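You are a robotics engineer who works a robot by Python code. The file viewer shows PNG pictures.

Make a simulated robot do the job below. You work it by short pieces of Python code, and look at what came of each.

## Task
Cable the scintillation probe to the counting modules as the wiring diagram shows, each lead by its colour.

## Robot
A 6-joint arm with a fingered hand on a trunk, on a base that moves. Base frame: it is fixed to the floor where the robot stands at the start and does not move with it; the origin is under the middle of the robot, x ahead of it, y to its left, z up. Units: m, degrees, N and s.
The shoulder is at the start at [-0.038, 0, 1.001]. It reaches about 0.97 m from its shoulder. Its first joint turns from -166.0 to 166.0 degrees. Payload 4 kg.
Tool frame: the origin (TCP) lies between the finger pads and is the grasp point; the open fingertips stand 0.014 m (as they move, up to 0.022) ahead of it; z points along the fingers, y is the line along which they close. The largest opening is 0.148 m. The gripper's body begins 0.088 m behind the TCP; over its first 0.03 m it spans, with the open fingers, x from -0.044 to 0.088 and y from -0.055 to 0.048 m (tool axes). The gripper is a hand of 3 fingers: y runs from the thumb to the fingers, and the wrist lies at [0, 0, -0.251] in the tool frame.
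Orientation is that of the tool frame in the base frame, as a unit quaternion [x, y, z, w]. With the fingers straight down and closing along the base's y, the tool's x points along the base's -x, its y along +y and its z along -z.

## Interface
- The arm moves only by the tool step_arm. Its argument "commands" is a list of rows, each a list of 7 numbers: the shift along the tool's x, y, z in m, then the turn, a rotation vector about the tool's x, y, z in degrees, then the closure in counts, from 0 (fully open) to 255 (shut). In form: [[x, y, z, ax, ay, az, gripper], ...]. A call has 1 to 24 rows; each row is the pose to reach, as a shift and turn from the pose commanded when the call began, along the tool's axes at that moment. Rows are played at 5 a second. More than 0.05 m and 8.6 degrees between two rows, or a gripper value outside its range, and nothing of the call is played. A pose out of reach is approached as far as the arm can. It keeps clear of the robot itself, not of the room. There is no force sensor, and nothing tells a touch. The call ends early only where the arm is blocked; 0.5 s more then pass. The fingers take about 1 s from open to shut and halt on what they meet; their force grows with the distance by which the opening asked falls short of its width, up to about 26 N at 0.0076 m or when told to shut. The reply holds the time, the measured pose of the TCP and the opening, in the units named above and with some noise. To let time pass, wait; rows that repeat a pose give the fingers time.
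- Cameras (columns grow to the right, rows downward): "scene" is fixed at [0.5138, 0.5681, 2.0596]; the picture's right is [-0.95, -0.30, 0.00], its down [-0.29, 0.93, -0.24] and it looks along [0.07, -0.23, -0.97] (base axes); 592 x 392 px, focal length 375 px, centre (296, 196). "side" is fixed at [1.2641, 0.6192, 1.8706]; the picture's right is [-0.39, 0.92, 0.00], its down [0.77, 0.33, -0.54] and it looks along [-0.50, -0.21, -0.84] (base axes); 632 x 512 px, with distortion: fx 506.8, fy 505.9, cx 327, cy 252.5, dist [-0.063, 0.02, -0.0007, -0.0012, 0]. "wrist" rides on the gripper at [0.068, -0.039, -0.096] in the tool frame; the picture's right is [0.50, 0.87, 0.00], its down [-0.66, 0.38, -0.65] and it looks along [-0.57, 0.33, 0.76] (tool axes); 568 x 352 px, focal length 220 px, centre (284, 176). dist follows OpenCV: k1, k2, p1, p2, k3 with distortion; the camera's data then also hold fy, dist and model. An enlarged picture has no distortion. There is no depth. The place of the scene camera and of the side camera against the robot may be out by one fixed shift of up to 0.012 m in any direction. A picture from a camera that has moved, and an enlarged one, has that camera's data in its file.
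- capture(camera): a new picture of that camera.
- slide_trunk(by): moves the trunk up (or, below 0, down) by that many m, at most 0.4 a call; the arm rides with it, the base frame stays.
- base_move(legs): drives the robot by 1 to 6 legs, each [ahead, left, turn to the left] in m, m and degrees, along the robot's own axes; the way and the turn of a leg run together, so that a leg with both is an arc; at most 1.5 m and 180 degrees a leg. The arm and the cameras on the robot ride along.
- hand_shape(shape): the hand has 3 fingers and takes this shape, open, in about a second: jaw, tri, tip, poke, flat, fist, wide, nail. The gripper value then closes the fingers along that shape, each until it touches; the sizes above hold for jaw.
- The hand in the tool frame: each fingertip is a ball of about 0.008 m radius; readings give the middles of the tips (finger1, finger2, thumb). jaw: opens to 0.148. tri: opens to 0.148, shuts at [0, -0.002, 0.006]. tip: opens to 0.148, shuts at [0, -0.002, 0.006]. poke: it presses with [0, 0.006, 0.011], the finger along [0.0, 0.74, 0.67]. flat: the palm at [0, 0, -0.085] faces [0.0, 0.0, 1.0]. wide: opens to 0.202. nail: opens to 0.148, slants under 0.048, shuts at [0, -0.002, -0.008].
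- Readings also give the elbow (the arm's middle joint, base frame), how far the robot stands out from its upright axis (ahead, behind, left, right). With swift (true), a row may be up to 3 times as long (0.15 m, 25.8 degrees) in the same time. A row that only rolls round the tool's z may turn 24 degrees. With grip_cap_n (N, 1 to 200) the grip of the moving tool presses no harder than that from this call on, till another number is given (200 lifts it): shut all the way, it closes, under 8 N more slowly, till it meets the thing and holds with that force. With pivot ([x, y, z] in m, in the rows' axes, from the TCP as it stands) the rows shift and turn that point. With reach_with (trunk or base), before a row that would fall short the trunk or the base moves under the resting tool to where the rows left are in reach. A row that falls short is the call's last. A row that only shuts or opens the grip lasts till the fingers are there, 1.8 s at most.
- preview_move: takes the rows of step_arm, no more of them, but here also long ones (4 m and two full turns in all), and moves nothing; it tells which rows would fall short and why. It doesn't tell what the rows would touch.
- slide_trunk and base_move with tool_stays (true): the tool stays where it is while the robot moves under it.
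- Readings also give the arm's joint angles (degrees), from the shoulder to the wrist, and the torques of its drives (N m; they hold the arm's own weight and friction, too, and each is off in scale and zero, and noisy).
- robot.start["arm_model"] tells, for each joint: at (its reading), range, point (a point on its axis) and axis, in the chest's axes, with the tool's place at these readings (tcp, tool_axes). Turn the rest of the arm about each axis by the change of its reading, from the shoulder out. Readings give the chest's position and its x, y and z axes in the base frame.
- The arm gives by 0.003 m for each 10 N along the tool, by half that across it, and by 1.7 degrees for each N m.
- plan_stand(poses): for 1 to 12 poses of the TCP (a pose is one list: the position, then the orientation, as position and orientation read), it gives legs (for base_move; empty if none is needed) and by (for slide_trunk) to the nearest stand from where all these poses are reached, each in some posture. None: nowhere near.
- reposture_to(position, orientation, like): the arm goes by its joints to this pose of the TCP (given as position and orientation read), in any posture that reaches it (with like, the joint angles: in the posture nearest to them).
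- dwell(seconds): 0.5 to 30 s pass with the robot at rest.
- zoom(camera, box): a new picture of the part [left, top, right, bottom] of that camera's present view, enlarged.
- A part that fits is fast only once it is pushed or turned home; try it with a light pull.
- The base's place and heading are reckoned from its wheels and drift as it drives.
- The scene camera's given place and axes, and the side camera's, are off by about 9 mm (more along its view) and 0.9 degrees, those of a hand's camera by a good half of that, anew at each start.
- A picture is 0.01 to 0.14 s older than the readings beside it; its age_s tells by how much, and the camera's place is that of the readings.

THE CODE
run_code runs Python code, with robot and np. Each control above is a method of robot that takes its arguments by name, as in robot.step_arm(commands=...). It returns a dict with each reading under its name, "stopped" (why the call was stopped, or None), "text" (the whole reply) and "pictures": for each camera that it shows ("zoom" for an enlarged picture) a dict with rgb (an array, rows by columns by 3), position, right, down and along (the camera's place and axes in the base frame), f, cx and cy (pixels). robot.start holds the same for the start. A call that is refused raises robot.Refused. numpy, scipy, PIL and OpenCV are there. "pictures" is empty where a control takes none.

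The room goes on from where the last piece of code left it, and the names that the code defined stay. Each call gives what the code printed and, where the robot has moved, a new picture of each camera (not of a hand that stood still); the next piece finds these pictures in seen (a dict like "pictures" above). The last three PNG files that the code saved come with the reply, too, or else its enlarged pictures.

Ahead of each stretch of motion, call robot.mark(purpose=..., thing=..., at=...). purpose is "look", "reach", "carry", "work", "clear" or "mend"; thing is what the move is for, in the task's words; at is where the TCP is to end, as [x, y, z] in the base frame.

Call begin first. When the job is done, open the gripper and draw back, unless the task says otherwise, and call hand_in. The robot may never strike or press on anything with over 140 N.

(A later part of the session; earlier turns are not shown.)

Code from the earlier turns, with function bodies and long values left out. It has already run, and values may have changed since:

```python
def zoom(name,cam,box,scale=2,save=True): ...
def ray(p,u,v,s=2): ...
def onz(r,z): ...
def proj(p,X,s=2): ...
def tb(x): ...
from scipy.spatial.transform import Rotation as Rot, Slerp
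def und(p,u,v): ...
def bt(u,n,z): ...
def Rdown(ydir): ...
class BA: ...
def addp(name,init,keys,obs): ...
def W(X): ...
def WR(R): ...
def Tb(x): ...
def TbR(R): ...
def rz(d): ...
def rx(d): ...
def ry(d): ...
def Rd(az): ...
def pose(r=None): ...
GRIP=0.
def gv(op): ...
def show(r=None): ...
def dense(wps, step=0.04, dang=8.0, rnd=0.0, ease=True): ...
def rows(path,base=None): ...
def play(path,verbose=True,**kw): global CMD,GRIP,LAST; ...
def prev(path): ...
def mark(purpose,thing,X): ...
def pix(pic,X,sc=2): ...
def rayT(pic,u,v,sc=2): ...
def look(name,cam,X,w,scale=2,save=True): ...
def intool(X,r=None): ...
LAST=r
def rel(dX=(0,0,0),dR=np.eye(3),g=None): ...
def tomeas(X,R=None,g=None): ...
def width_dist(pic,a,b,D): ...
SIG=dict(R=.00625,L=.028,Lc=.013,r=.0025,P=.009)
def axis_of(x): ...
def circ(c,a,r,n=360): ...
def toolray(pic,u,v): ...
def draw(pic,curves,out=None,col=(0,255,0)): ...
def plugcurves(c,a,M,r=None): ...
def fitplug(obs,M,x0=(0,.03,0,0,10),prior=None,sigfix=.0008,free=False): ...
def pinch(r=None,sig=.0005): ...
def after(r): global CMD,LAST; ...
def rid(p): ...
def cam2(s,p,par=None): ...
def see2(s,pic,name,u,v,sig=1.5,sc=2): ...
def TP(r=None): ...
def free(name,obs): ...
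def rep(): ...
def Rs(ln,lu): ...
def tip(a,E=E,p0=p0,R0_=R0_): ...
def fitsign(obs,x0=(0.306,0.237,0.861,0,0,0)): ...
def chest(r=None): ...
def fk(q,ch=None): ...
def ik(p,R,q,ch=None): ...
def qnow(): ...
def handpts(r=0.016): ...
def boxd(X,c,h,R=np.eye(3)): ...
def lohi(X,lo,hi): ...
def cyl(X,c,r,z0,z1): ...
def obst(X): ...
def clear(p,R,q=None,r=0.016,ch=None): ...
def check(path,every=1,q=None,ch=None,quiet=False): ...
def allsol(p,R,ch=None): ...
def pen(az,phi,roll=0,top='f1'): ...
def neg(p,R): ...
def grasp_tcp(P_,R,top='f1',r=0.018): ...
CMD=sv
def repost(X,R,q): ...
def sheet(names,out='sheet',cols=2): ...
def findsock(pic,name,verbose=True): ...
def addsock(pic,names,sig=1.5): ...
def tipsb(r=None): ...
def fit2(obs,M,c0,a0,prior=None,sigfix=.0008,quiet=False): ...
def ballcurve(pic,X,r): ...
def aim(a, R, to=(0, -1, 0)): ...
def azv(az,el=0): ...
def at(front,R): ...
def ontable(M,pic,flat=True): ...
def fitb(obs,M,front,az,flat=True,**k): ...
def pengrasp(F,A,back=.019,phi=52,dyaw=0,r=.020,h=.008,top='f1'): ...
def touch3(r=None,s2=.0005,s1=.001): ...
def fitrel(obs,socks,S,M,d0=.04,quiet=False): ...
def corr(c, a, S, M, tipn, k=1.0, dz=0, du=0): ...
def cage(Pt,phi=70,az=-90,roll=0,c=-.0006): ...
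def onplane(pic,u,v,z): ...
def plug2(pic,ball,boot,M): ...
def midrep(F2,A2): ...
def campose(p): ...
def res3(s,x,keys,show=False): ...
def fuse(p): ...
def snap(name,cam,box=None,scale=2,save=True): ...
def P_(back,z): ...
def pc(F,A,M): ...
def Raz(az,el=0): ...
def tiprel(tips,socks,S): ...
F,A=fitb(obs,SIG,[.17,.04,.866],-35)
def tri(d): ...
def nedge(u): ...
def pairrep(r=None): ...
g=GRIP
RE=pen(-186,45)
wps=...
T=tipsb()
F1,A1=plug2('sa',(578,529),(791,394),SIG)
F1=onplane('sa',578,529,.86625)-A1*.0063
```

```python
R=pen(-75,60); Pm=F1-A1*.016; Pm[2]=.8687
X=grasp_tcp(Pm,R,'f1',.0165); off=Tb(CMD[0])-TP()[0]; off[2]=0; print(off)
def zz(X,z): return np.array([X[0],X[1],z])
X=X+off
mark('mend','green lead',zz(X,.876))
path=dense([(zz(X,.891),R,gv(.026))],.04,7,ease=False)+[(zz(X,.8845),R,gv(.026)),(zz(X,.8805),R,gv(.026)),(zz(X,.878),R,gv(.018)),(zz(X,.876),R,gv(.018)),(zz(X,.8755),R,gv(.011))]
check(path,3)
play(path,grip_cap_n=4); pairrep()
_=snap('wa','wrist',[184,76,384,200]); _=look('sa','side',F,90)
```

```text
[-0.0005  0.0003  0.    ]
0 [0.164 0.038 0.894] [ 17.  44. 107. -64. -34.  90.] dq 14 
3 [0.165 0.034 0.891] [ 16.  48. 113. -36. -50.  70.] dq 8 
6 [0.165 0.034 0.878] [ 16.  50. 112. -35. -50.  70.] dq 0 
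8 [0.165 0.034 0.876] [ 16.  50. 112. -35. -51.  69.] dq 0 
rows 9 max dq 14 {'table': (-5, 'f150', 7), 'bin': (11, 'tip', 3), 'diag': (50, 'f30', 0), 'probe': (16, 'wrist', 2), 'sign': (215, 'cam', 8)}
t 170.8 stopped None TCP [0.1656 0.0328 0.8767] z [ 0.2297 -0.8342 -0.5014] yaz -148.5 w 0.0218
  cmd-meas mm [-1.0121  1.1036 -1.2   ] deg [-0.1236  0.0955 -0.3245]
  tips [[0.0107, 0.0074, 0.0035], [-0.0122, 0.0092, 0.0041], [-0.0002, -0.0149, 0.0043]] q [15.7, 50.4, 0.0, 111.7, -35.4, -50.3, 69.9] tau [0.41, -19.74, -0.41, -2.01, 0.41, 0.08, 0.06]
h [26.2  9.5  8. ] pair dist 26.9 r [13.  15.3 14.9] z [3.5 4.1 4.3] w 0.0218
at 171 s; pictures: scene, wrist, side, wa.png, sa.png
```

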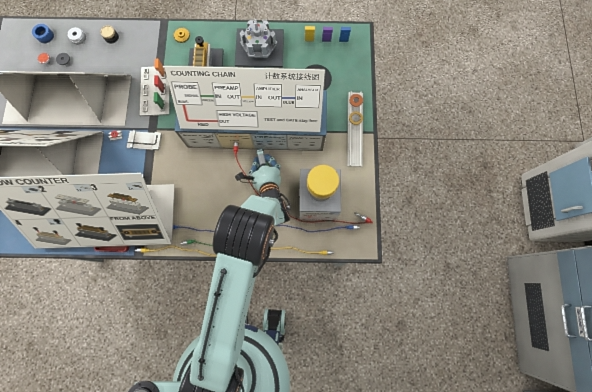

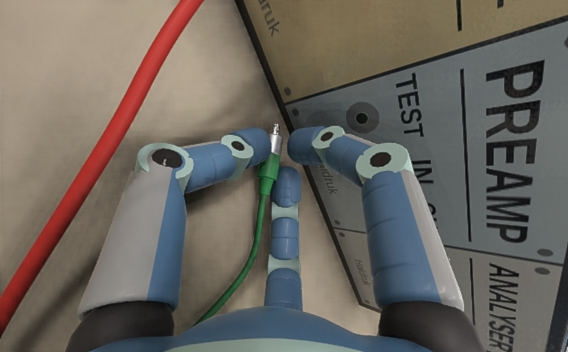

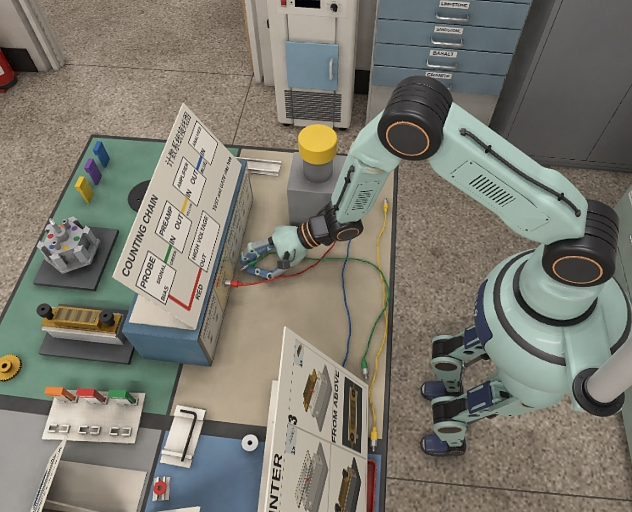

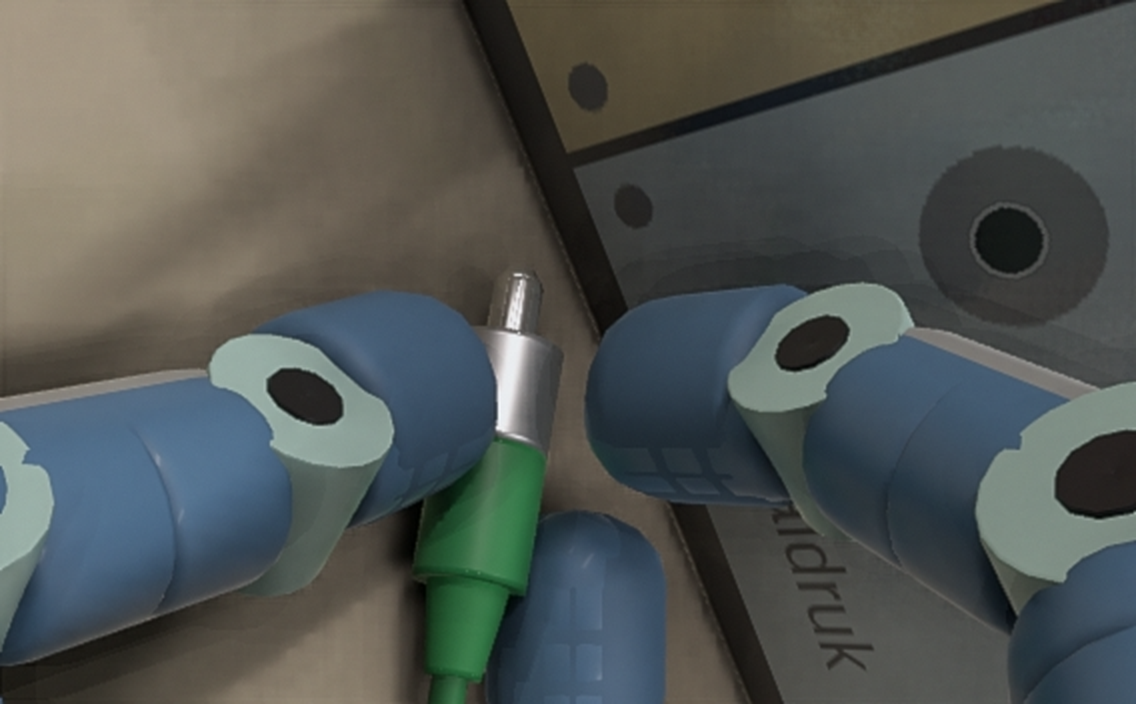

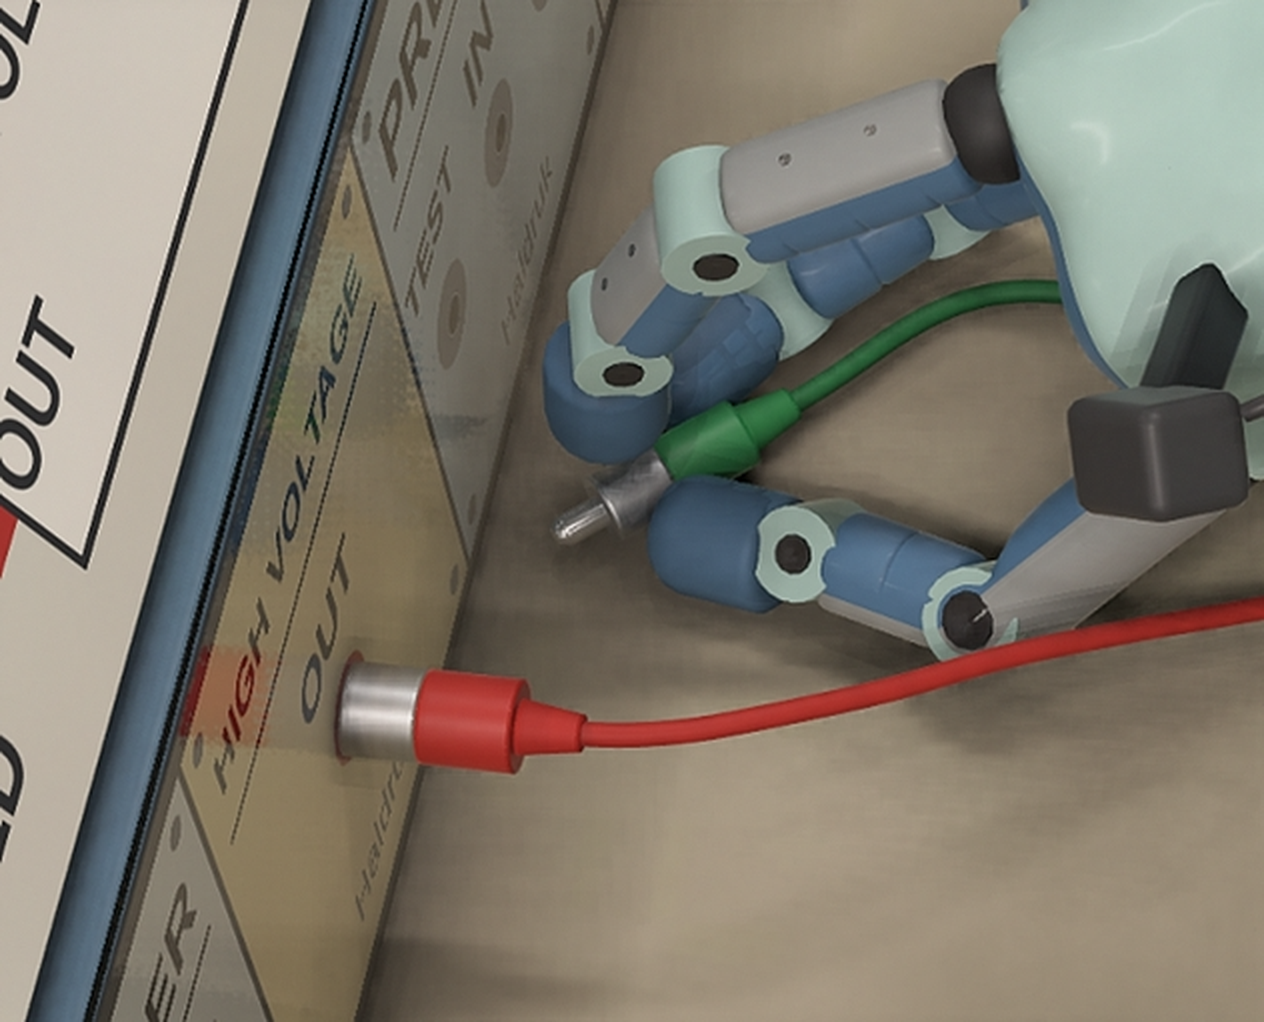

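```python
g=GRIP
RE=pen(-190,52)
wps=[([.155,.10,.899],pen(-82,52),g),([.135,.225,.899],pen(-102,36),g),([.06,.325,.899],pen(-140,24),g),([-.05,.345,.899],pen(-174,36),g),([-.148,.357,.895],RE,g),([-.152,.358,.882],RE,g)]
mark('carry','green lead',wps[-1][0])
play([rel([0,.0005,.005]),rel([0,.002,.012]),rel([-.002,.01,.022])],verbose=False); pairrep()
_=snap('wa','wrist',[184,76,384,200]); _=look('sa','side',F,90)
path=dense(wps,.04,8,rnd=1.0); q=check(path,3)
```

```text
h [44.4 28.3 27.9] pair dist 24.8 r [11.2 13.6 15. ] z [4.5 5.9 5. ] w 0.0169
0 [0.16  0.063 0.898] [ 16.  44. 119. -33. -48.  69.] dq 4 
3 [0.143 0.174 0.899] [ 13.  33. 136. -12. -37.  65.] dq 8 
6 [0.111 0.257 0.899] [ 13.  26. 144.  10. -27.  62.] dq 7 
9 [0.068 0.313 0.899] [ 17.  23. 145.  35. -19.  55.] dq 10 
12 [0.003 0.335 0.899] [ 21.  26. 142.  59. -24.  48.] dq 6 
15 [-0.075  0.348  0.898] [ 24.  32. 134.  75. -35.  48.] dq 5 
18 [-0.152  0.358  0.882] [ 28.  43. 124.  79. -47.  51.] dq 3 
rows 19 max dq 10 {'table': (3, 'f150', 18), 'bin': (42, 'f30', 0), 'diag': (77, 'f30', 0), 'probe': (18, 'cam', 13), 'sign': (200, 'cam', 3)}
at 172 s; pictures: scene, wrist, side, wa.png, sa.png
```

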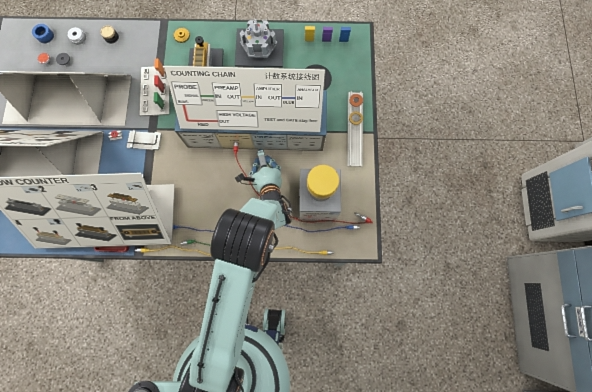

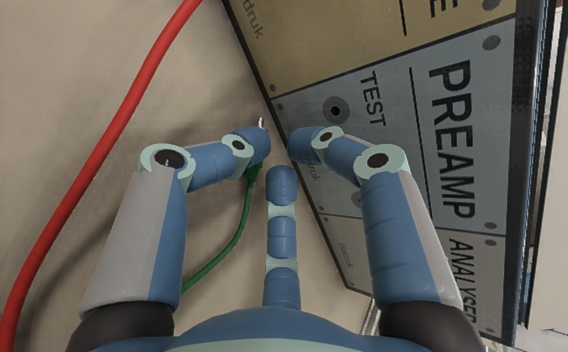

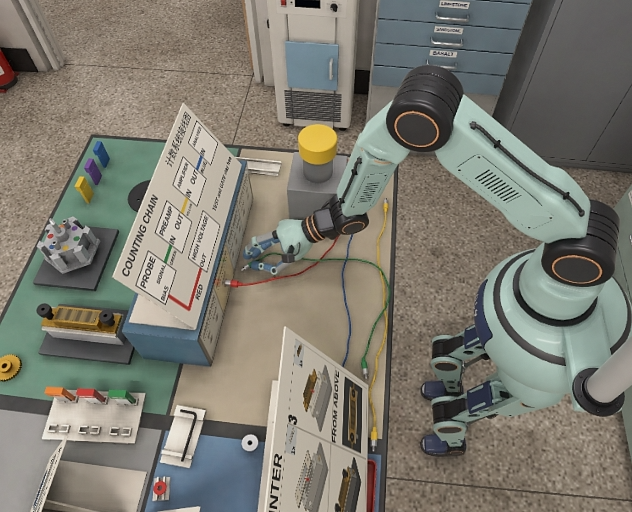

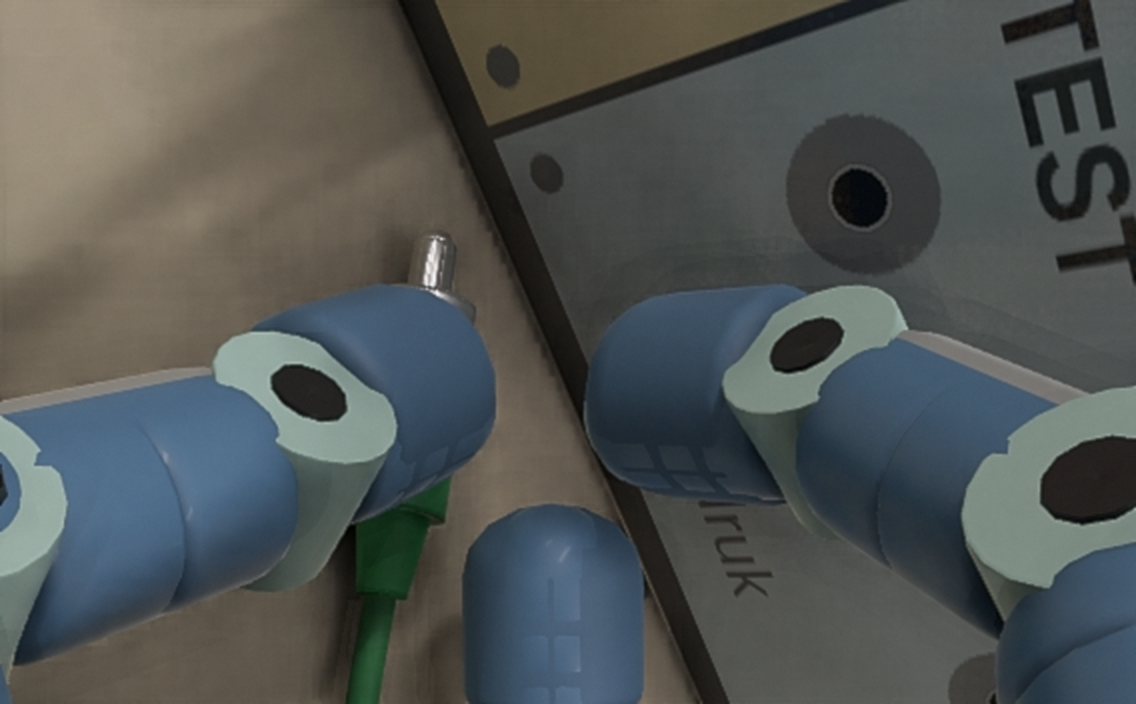

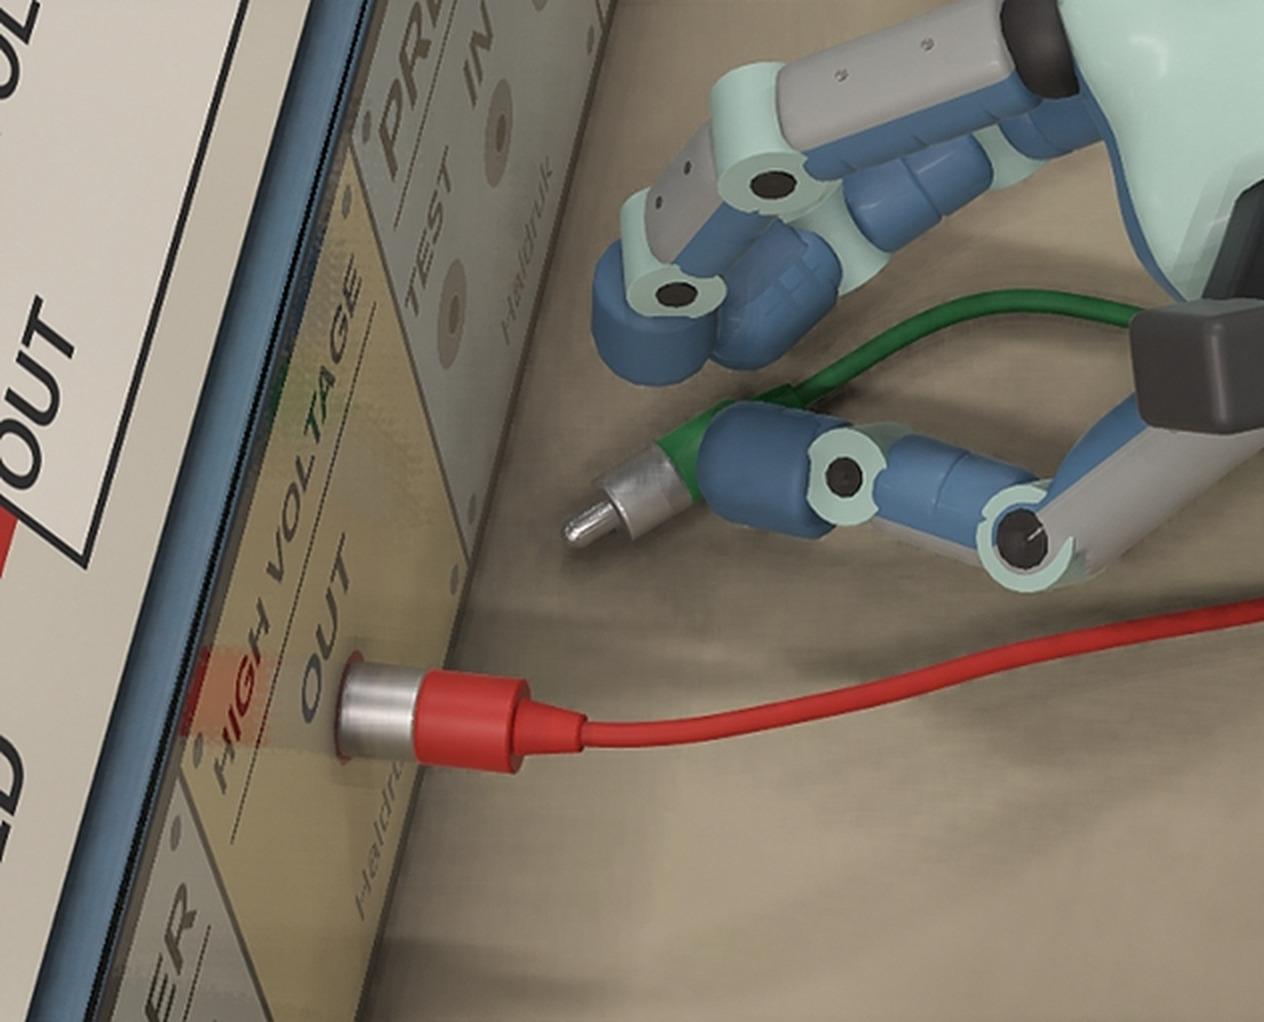

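```python
R=pen(-75,60)
mark('mend','green lead',zz(X,.88))
path=[(zz(X+[0,.002,0],.890),R,gv(.026)),(zz(X,.8835),R,gv(.026)),(zz(X,.8807),R,gv(.026)),(zz(X,.8807),R,gv(.0115)),(zz(X,.8792),R,gv(.0115))]
play(path,grip_cap_n=8); pairrep()
_=snap('wa','wrist',[184,76,384,200]); _=look('sa','side',F,90)
```

```text
t 174.0 stopped None TCP [0.1646 0.0338 0.8776] z [ 0.2266 -0.8359 -0.5   ] yaz -148.9 w 0.0169
  cmd-meas mm [0.0194 0.0472 1.6   ] deg [-0.0438  0.1722 -0.0668]
  tips [[0.0098, 0.0057, 0.0029], [-0.0123, 0.008, 0.0046], [0.0003, -0.0137, 0.0055]] q [15.7, 50.1, 0.0, 111.9, -35.4, -50.1, 70.1] tau [-0.48, -23.33, -0.41, -2.97, 0.27, -0.59, 0.1]
h [26.   9.5  9.2] pair dist 25.1 r [11.3 14.7 13.7] z [2.9 4.6 5.5] w 0.0169
at 174 s; pictures: scene, wrist, side, wa.png, sa.png
```

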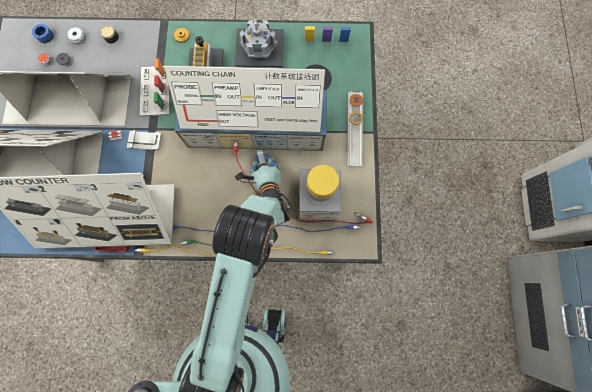

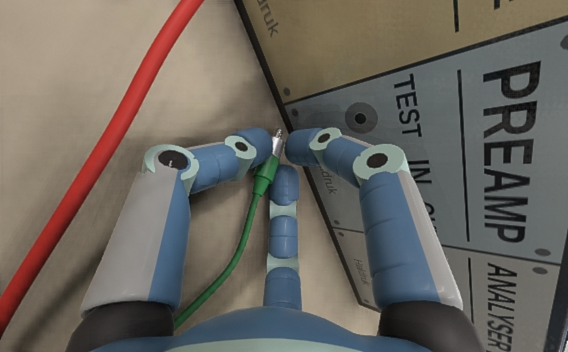

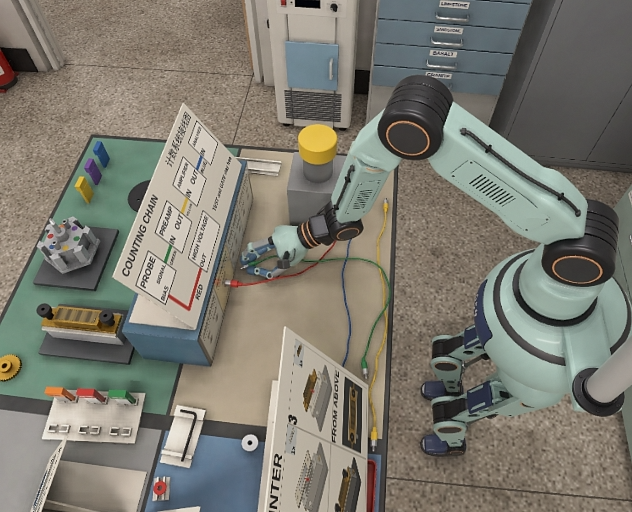

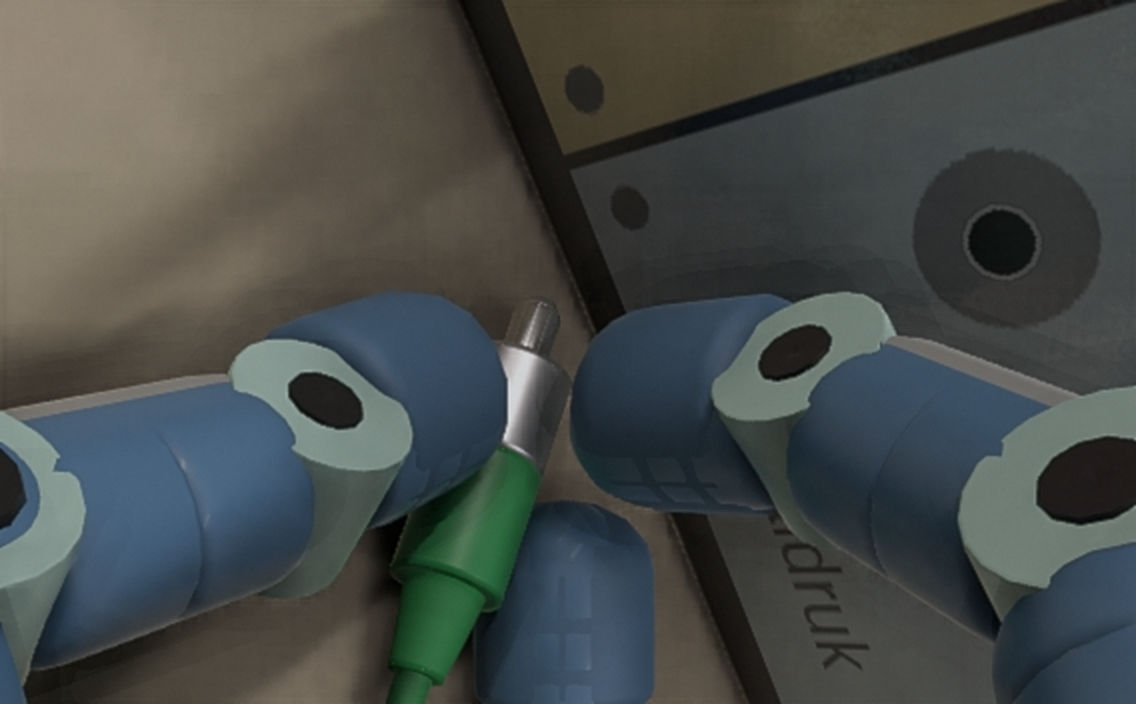

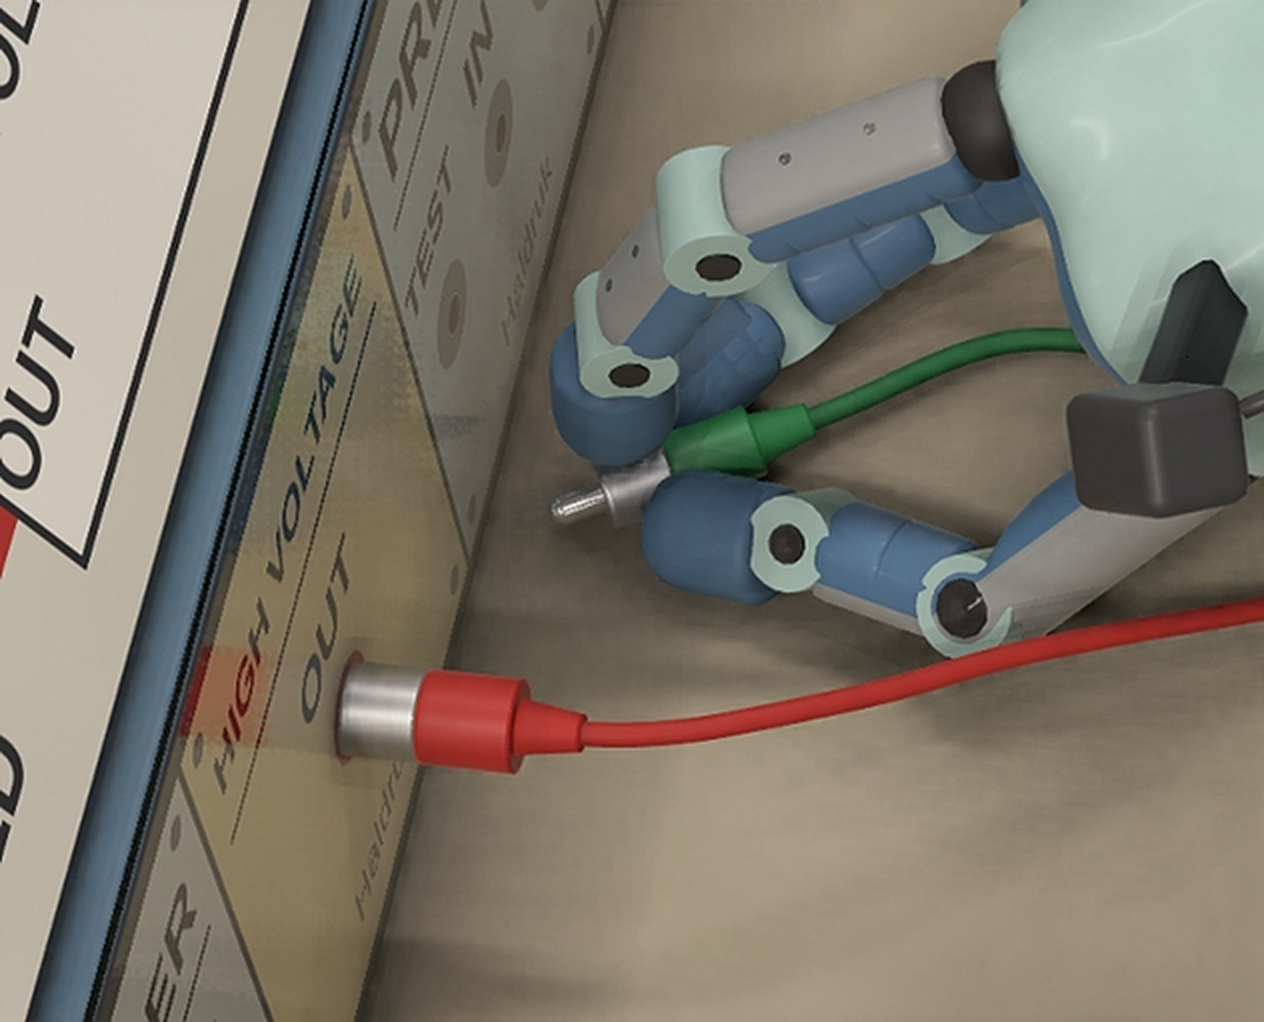

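```python
g=GRIP
RE=pen(-190,55)
wps=[([.155,.10,.899],pen(-82,52),g),([.135,.225,.899],pen(-102,35),g),([.06,.325,.899],pen(-140,22),g),([-.05,.345,.899],pen(-174,36),g),([-.148,.356,.895],RE,g),([-.152,.357,.883],RE,g)]
mark('carry','green lead',wps[-1][0])
play([rel([0,.0005,.004]),rel([0,.002,.010]),rel([-.002,.01,.019])],verbose=False); pairrep()
T=tipsb()
if LAST['grip_width']>.0145 and np.linalg.norm(T[1]-T[2])>.0225:
    play(dense(wps,.04,8,rnd=1.0)); pairrep()
    _=snap('wa','wrist',[164,66,404,215]); _=look('sa','side',[-.15,.358,.87],100); _=look('ca','scene',[-.15,.358,.87],90)
else:
    _=snap('wa','wrist',[164,66,404,215]); _=look('sa','side',F,90)
```

```text
h [44.  29.2 29.3] pair dist 22.4 r [11.8 12.8 12.4] z [6.3 5.6 5.4] w 0.0107
at 175 s; pictures: scene, wrist, side, wa.png, sa.png
```

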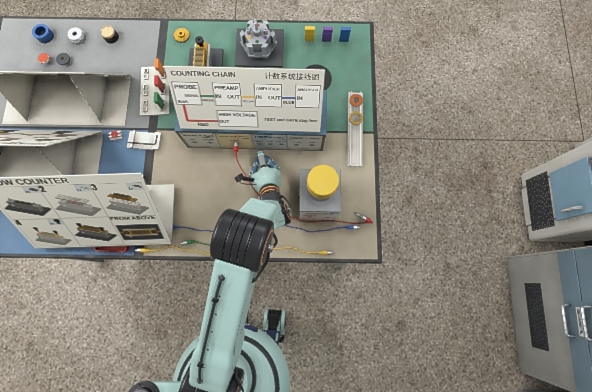

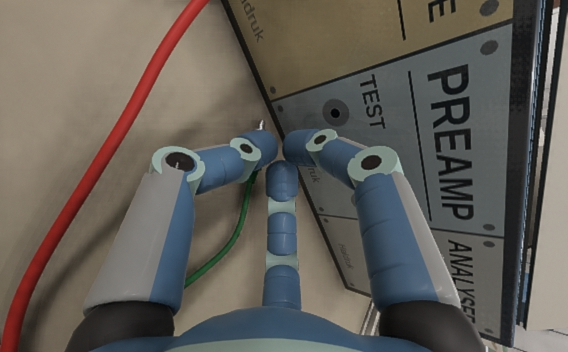

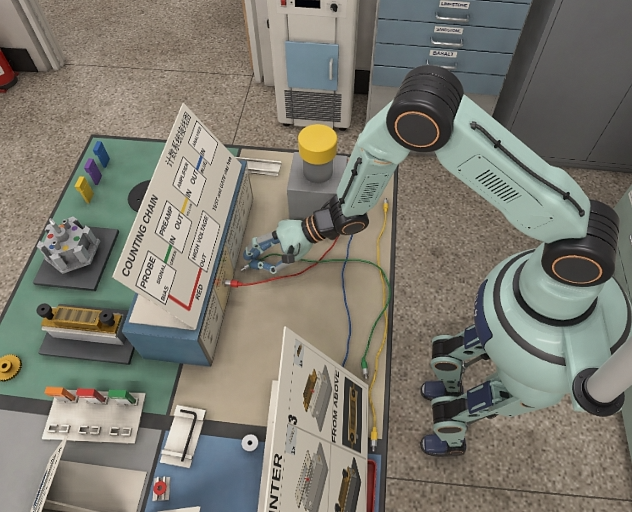

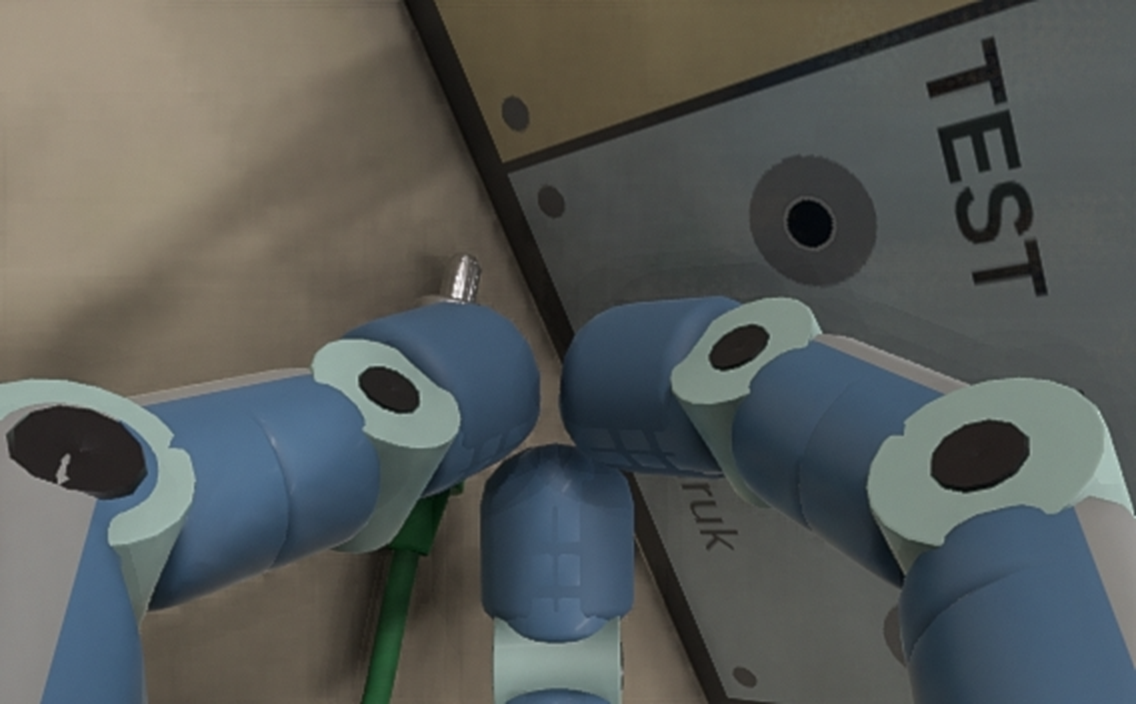

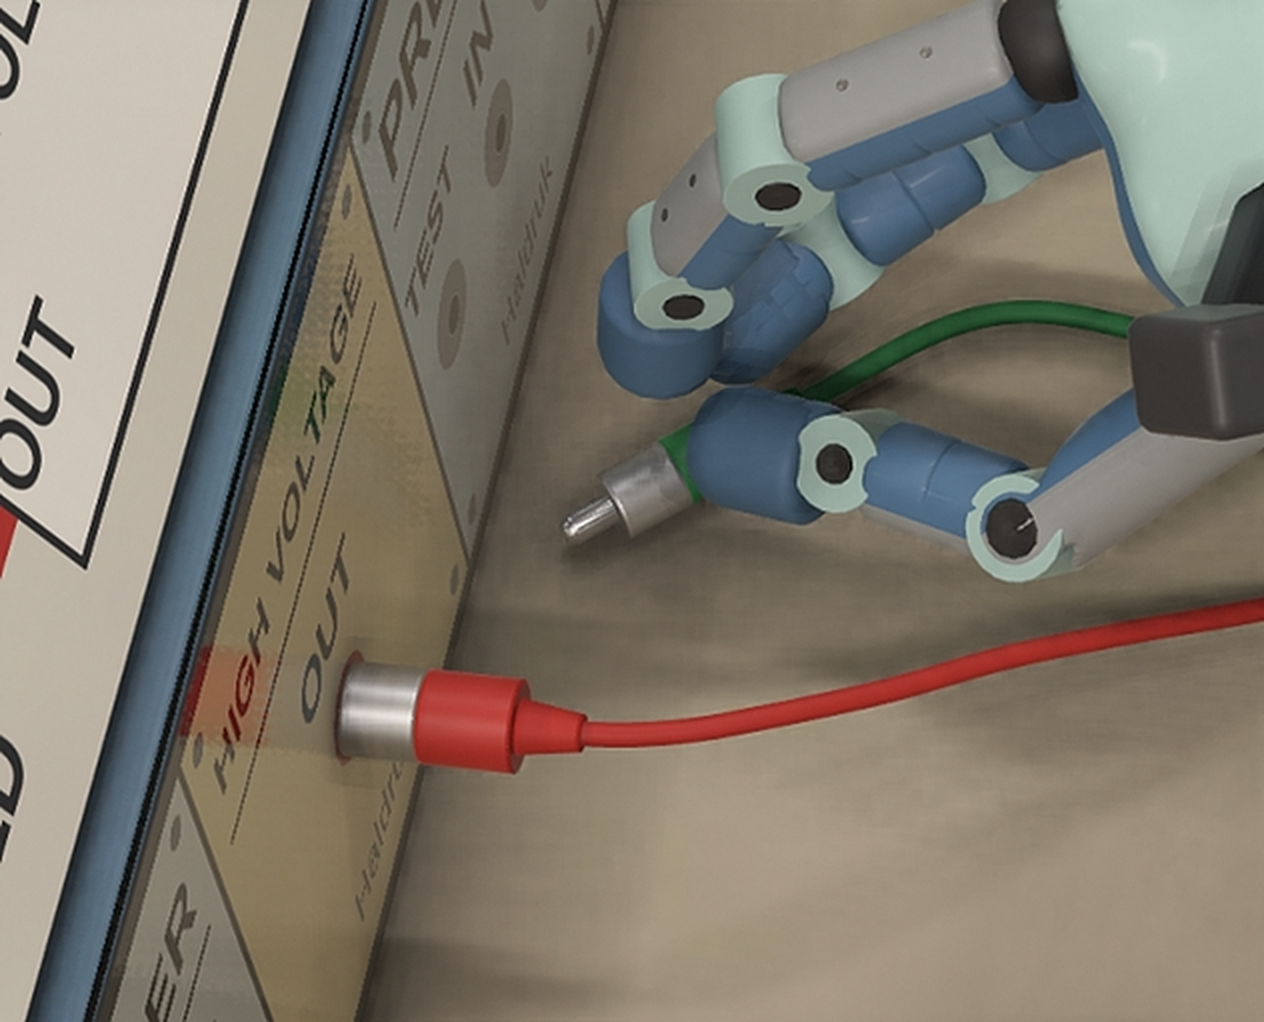

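```python
F1=onplane('sa',575,528,.86625)-A1*.0063
def PP(Pm,az,phi,w,h=.0090,roll=0):
    # waypoint with the middle of the side fingers over Pm, their centres h over the mat
    R=pen(az,phi,roll); r=(w+.014)/2
    return grasp_tcp(np.array([Pm[0],Pm[1],.86+h]),R,'f1',r)+[0,0,.0012],R
Pm=F1-A1*.018; print(Pm)
X0,Ra=PP(Pm,-74,56,.026); X1,Rb=PP(Pm+[-.006,-.001,0],-92,54,.018); X2,Rc=PP(Pm+[-.030,.002,0],-98,52,.018); X3,Rd_=PP(Pm+[-.030,.002,0],-90,50,.023)
mark('mend','green lead',X3)
path=[(X0+[0,.002,.010],Ra,gv(.026)),(X0+[0,0,.003],Ra,gv(.026)),(X0,Ra,gv(.026)),(X0,Ra,gv(.0115))]
R_=Rot.from_matrix([Ra,Rb]); 
for t in (.35,.7,1): path.append((X0+(X1-X0)*t,Slerp([0,1],R_)(t).as_matrix(),gv(.0115)))
for t in (.5,1): path.append((X1+(X2-X1)*t,Slerp([0,1],Rot.from_matrix([Rb,Rc]))(t).as_matrix(),gv(.0115)))
path+=[(X2+[0,0,.001],Rc,gv(.023)),(X3+[0,0,.001],Rd_,gv(.023))]
q=check(path,2)
play(path); pairrep()
_=snap('wa','wrist',[184,76,384,200]); _=look('sa','side',Pm,90)
```

```text
[0.1638 0.0334 0.8662]
0 [0.164 0.035 0.892] [ 16.  46. 112. -39. -44.  74.] dq 6 
2 [0.164 0.033 0.882] [ 16.  48. 111. -39. -44.  73.] dq 0 
4 [0.162 0.033 0.881] [ 13.  47. 113. -28. -43.  70.] dq 11 
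6 [0.158 0.033 0.88 ] [  9.  46. 114.  -8. -40.  63.] dq 10 
8 [0.134 0.035 0.88 ] [  9.  46. 114.  -1. -37.  61.] dq 4 
10 [0.134 0.034 0.882] [ 12.  45. 112. -17. -33.  68.] dq 16 
rows 11 max dq 16 {'table': (0, 'f150', 2), 'bin': (8, 'f30', 1), 'diag': (52, 'f30', 0), 'probe': (18, 'wrist', 2), 'sign': (209, 'cam', 6)}
t 178.1 stopped None TCP [0.1338 0.0332 0.881 ] z [ 0.0063 -0.7645 -0.6446] yaz -159.4 w 0.0235
  cmd-meas mm [0.0083 0.8565 1.1425] deg [-0.1379  0.3057 -0.2154]
  tips [[0.0167, 0.009, 0.0058], [-0.0159, 0.01, 0.0063], [0.0002, -0.0192, 0.005]] q [12.4, 45.2, 0.0, 111.7, -18.1, -33.2, 69.0] tau [-0.26, -22.1, -0.33, -2.49, -0.04, -0.2, 0.13]
h [31.8 10.1 10.7] pair dist 33.4 r [19.  18.8 19.2] z [5.8 6.3 5. ] w 0.0235
at 178 s; pictures: scene, wrist, side, wa.png, sa.png
```

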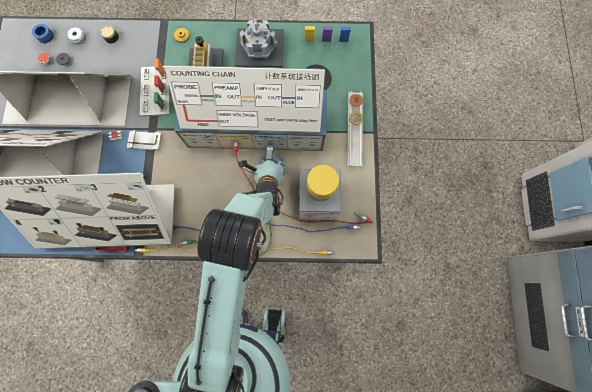

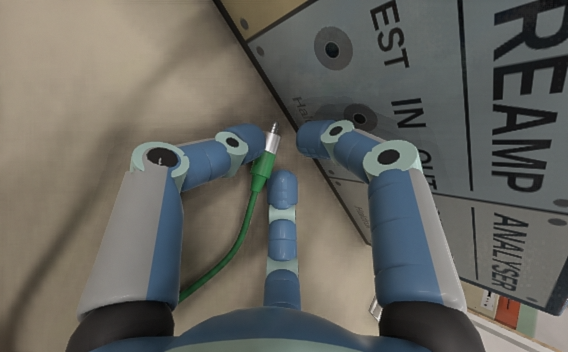

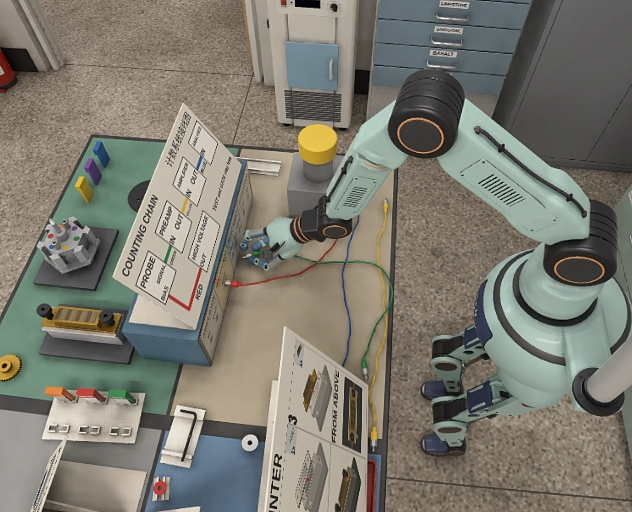

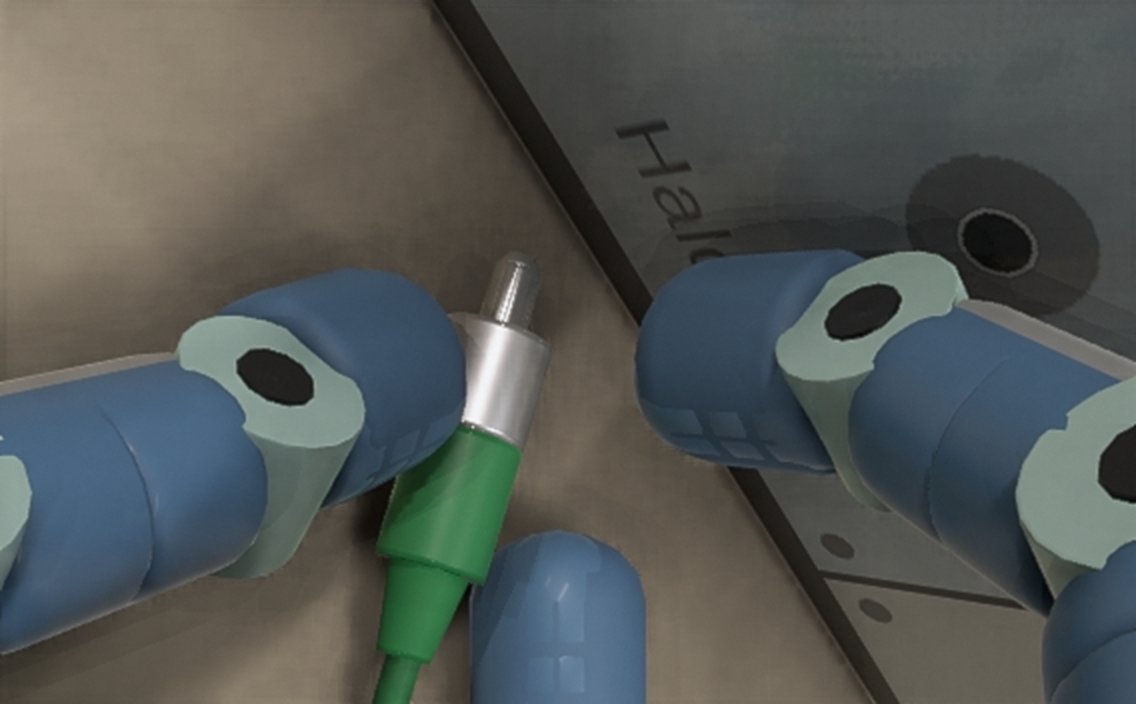

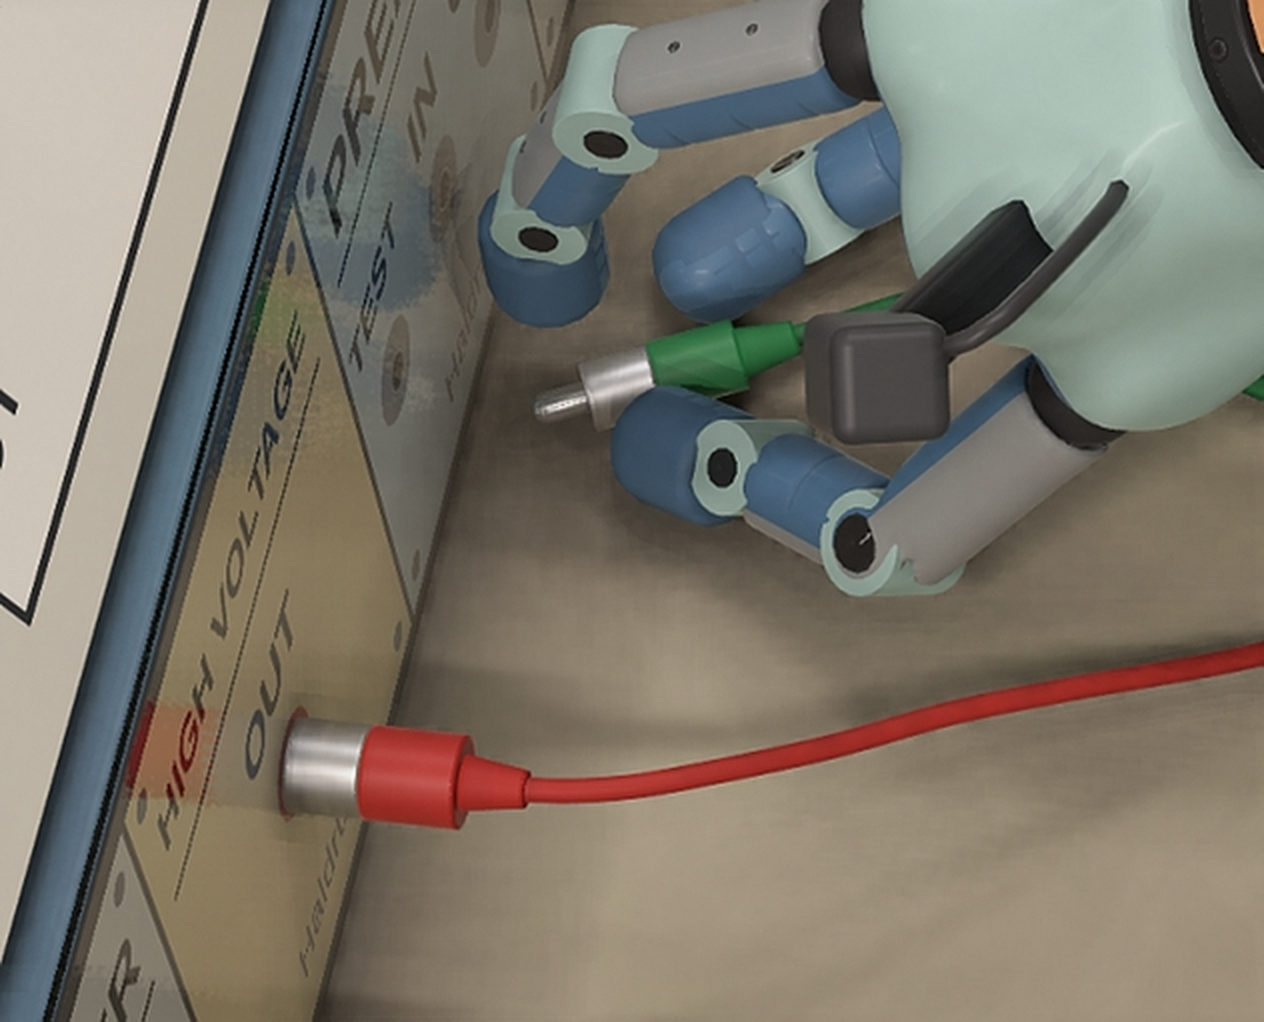

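```python
F1,A1=plug2('wa',(516,274),(403,655),SIG); plug2('sa',(549,405),(800,338),SIG); midrep(F1,A1)
_=look('s2','side',[.15,.2,.87],230); _=look('c2','scene',[.15,.2,.87],200); _=snap('wf','wrist',[0,0,568,352])
```

```text
front [0.1431 0.0191 0.8662] az -63.9 len 43.7
front [0.1427 0.0198 0.8662] az -65.2 len 43.9
mid along -18.8 lat -1.3 h 9.9 f2,th lat [-16.6  14. ] h [ 9.6 10.1]
at 178 s; pictures: s2.png, c2.png, wf.png
```

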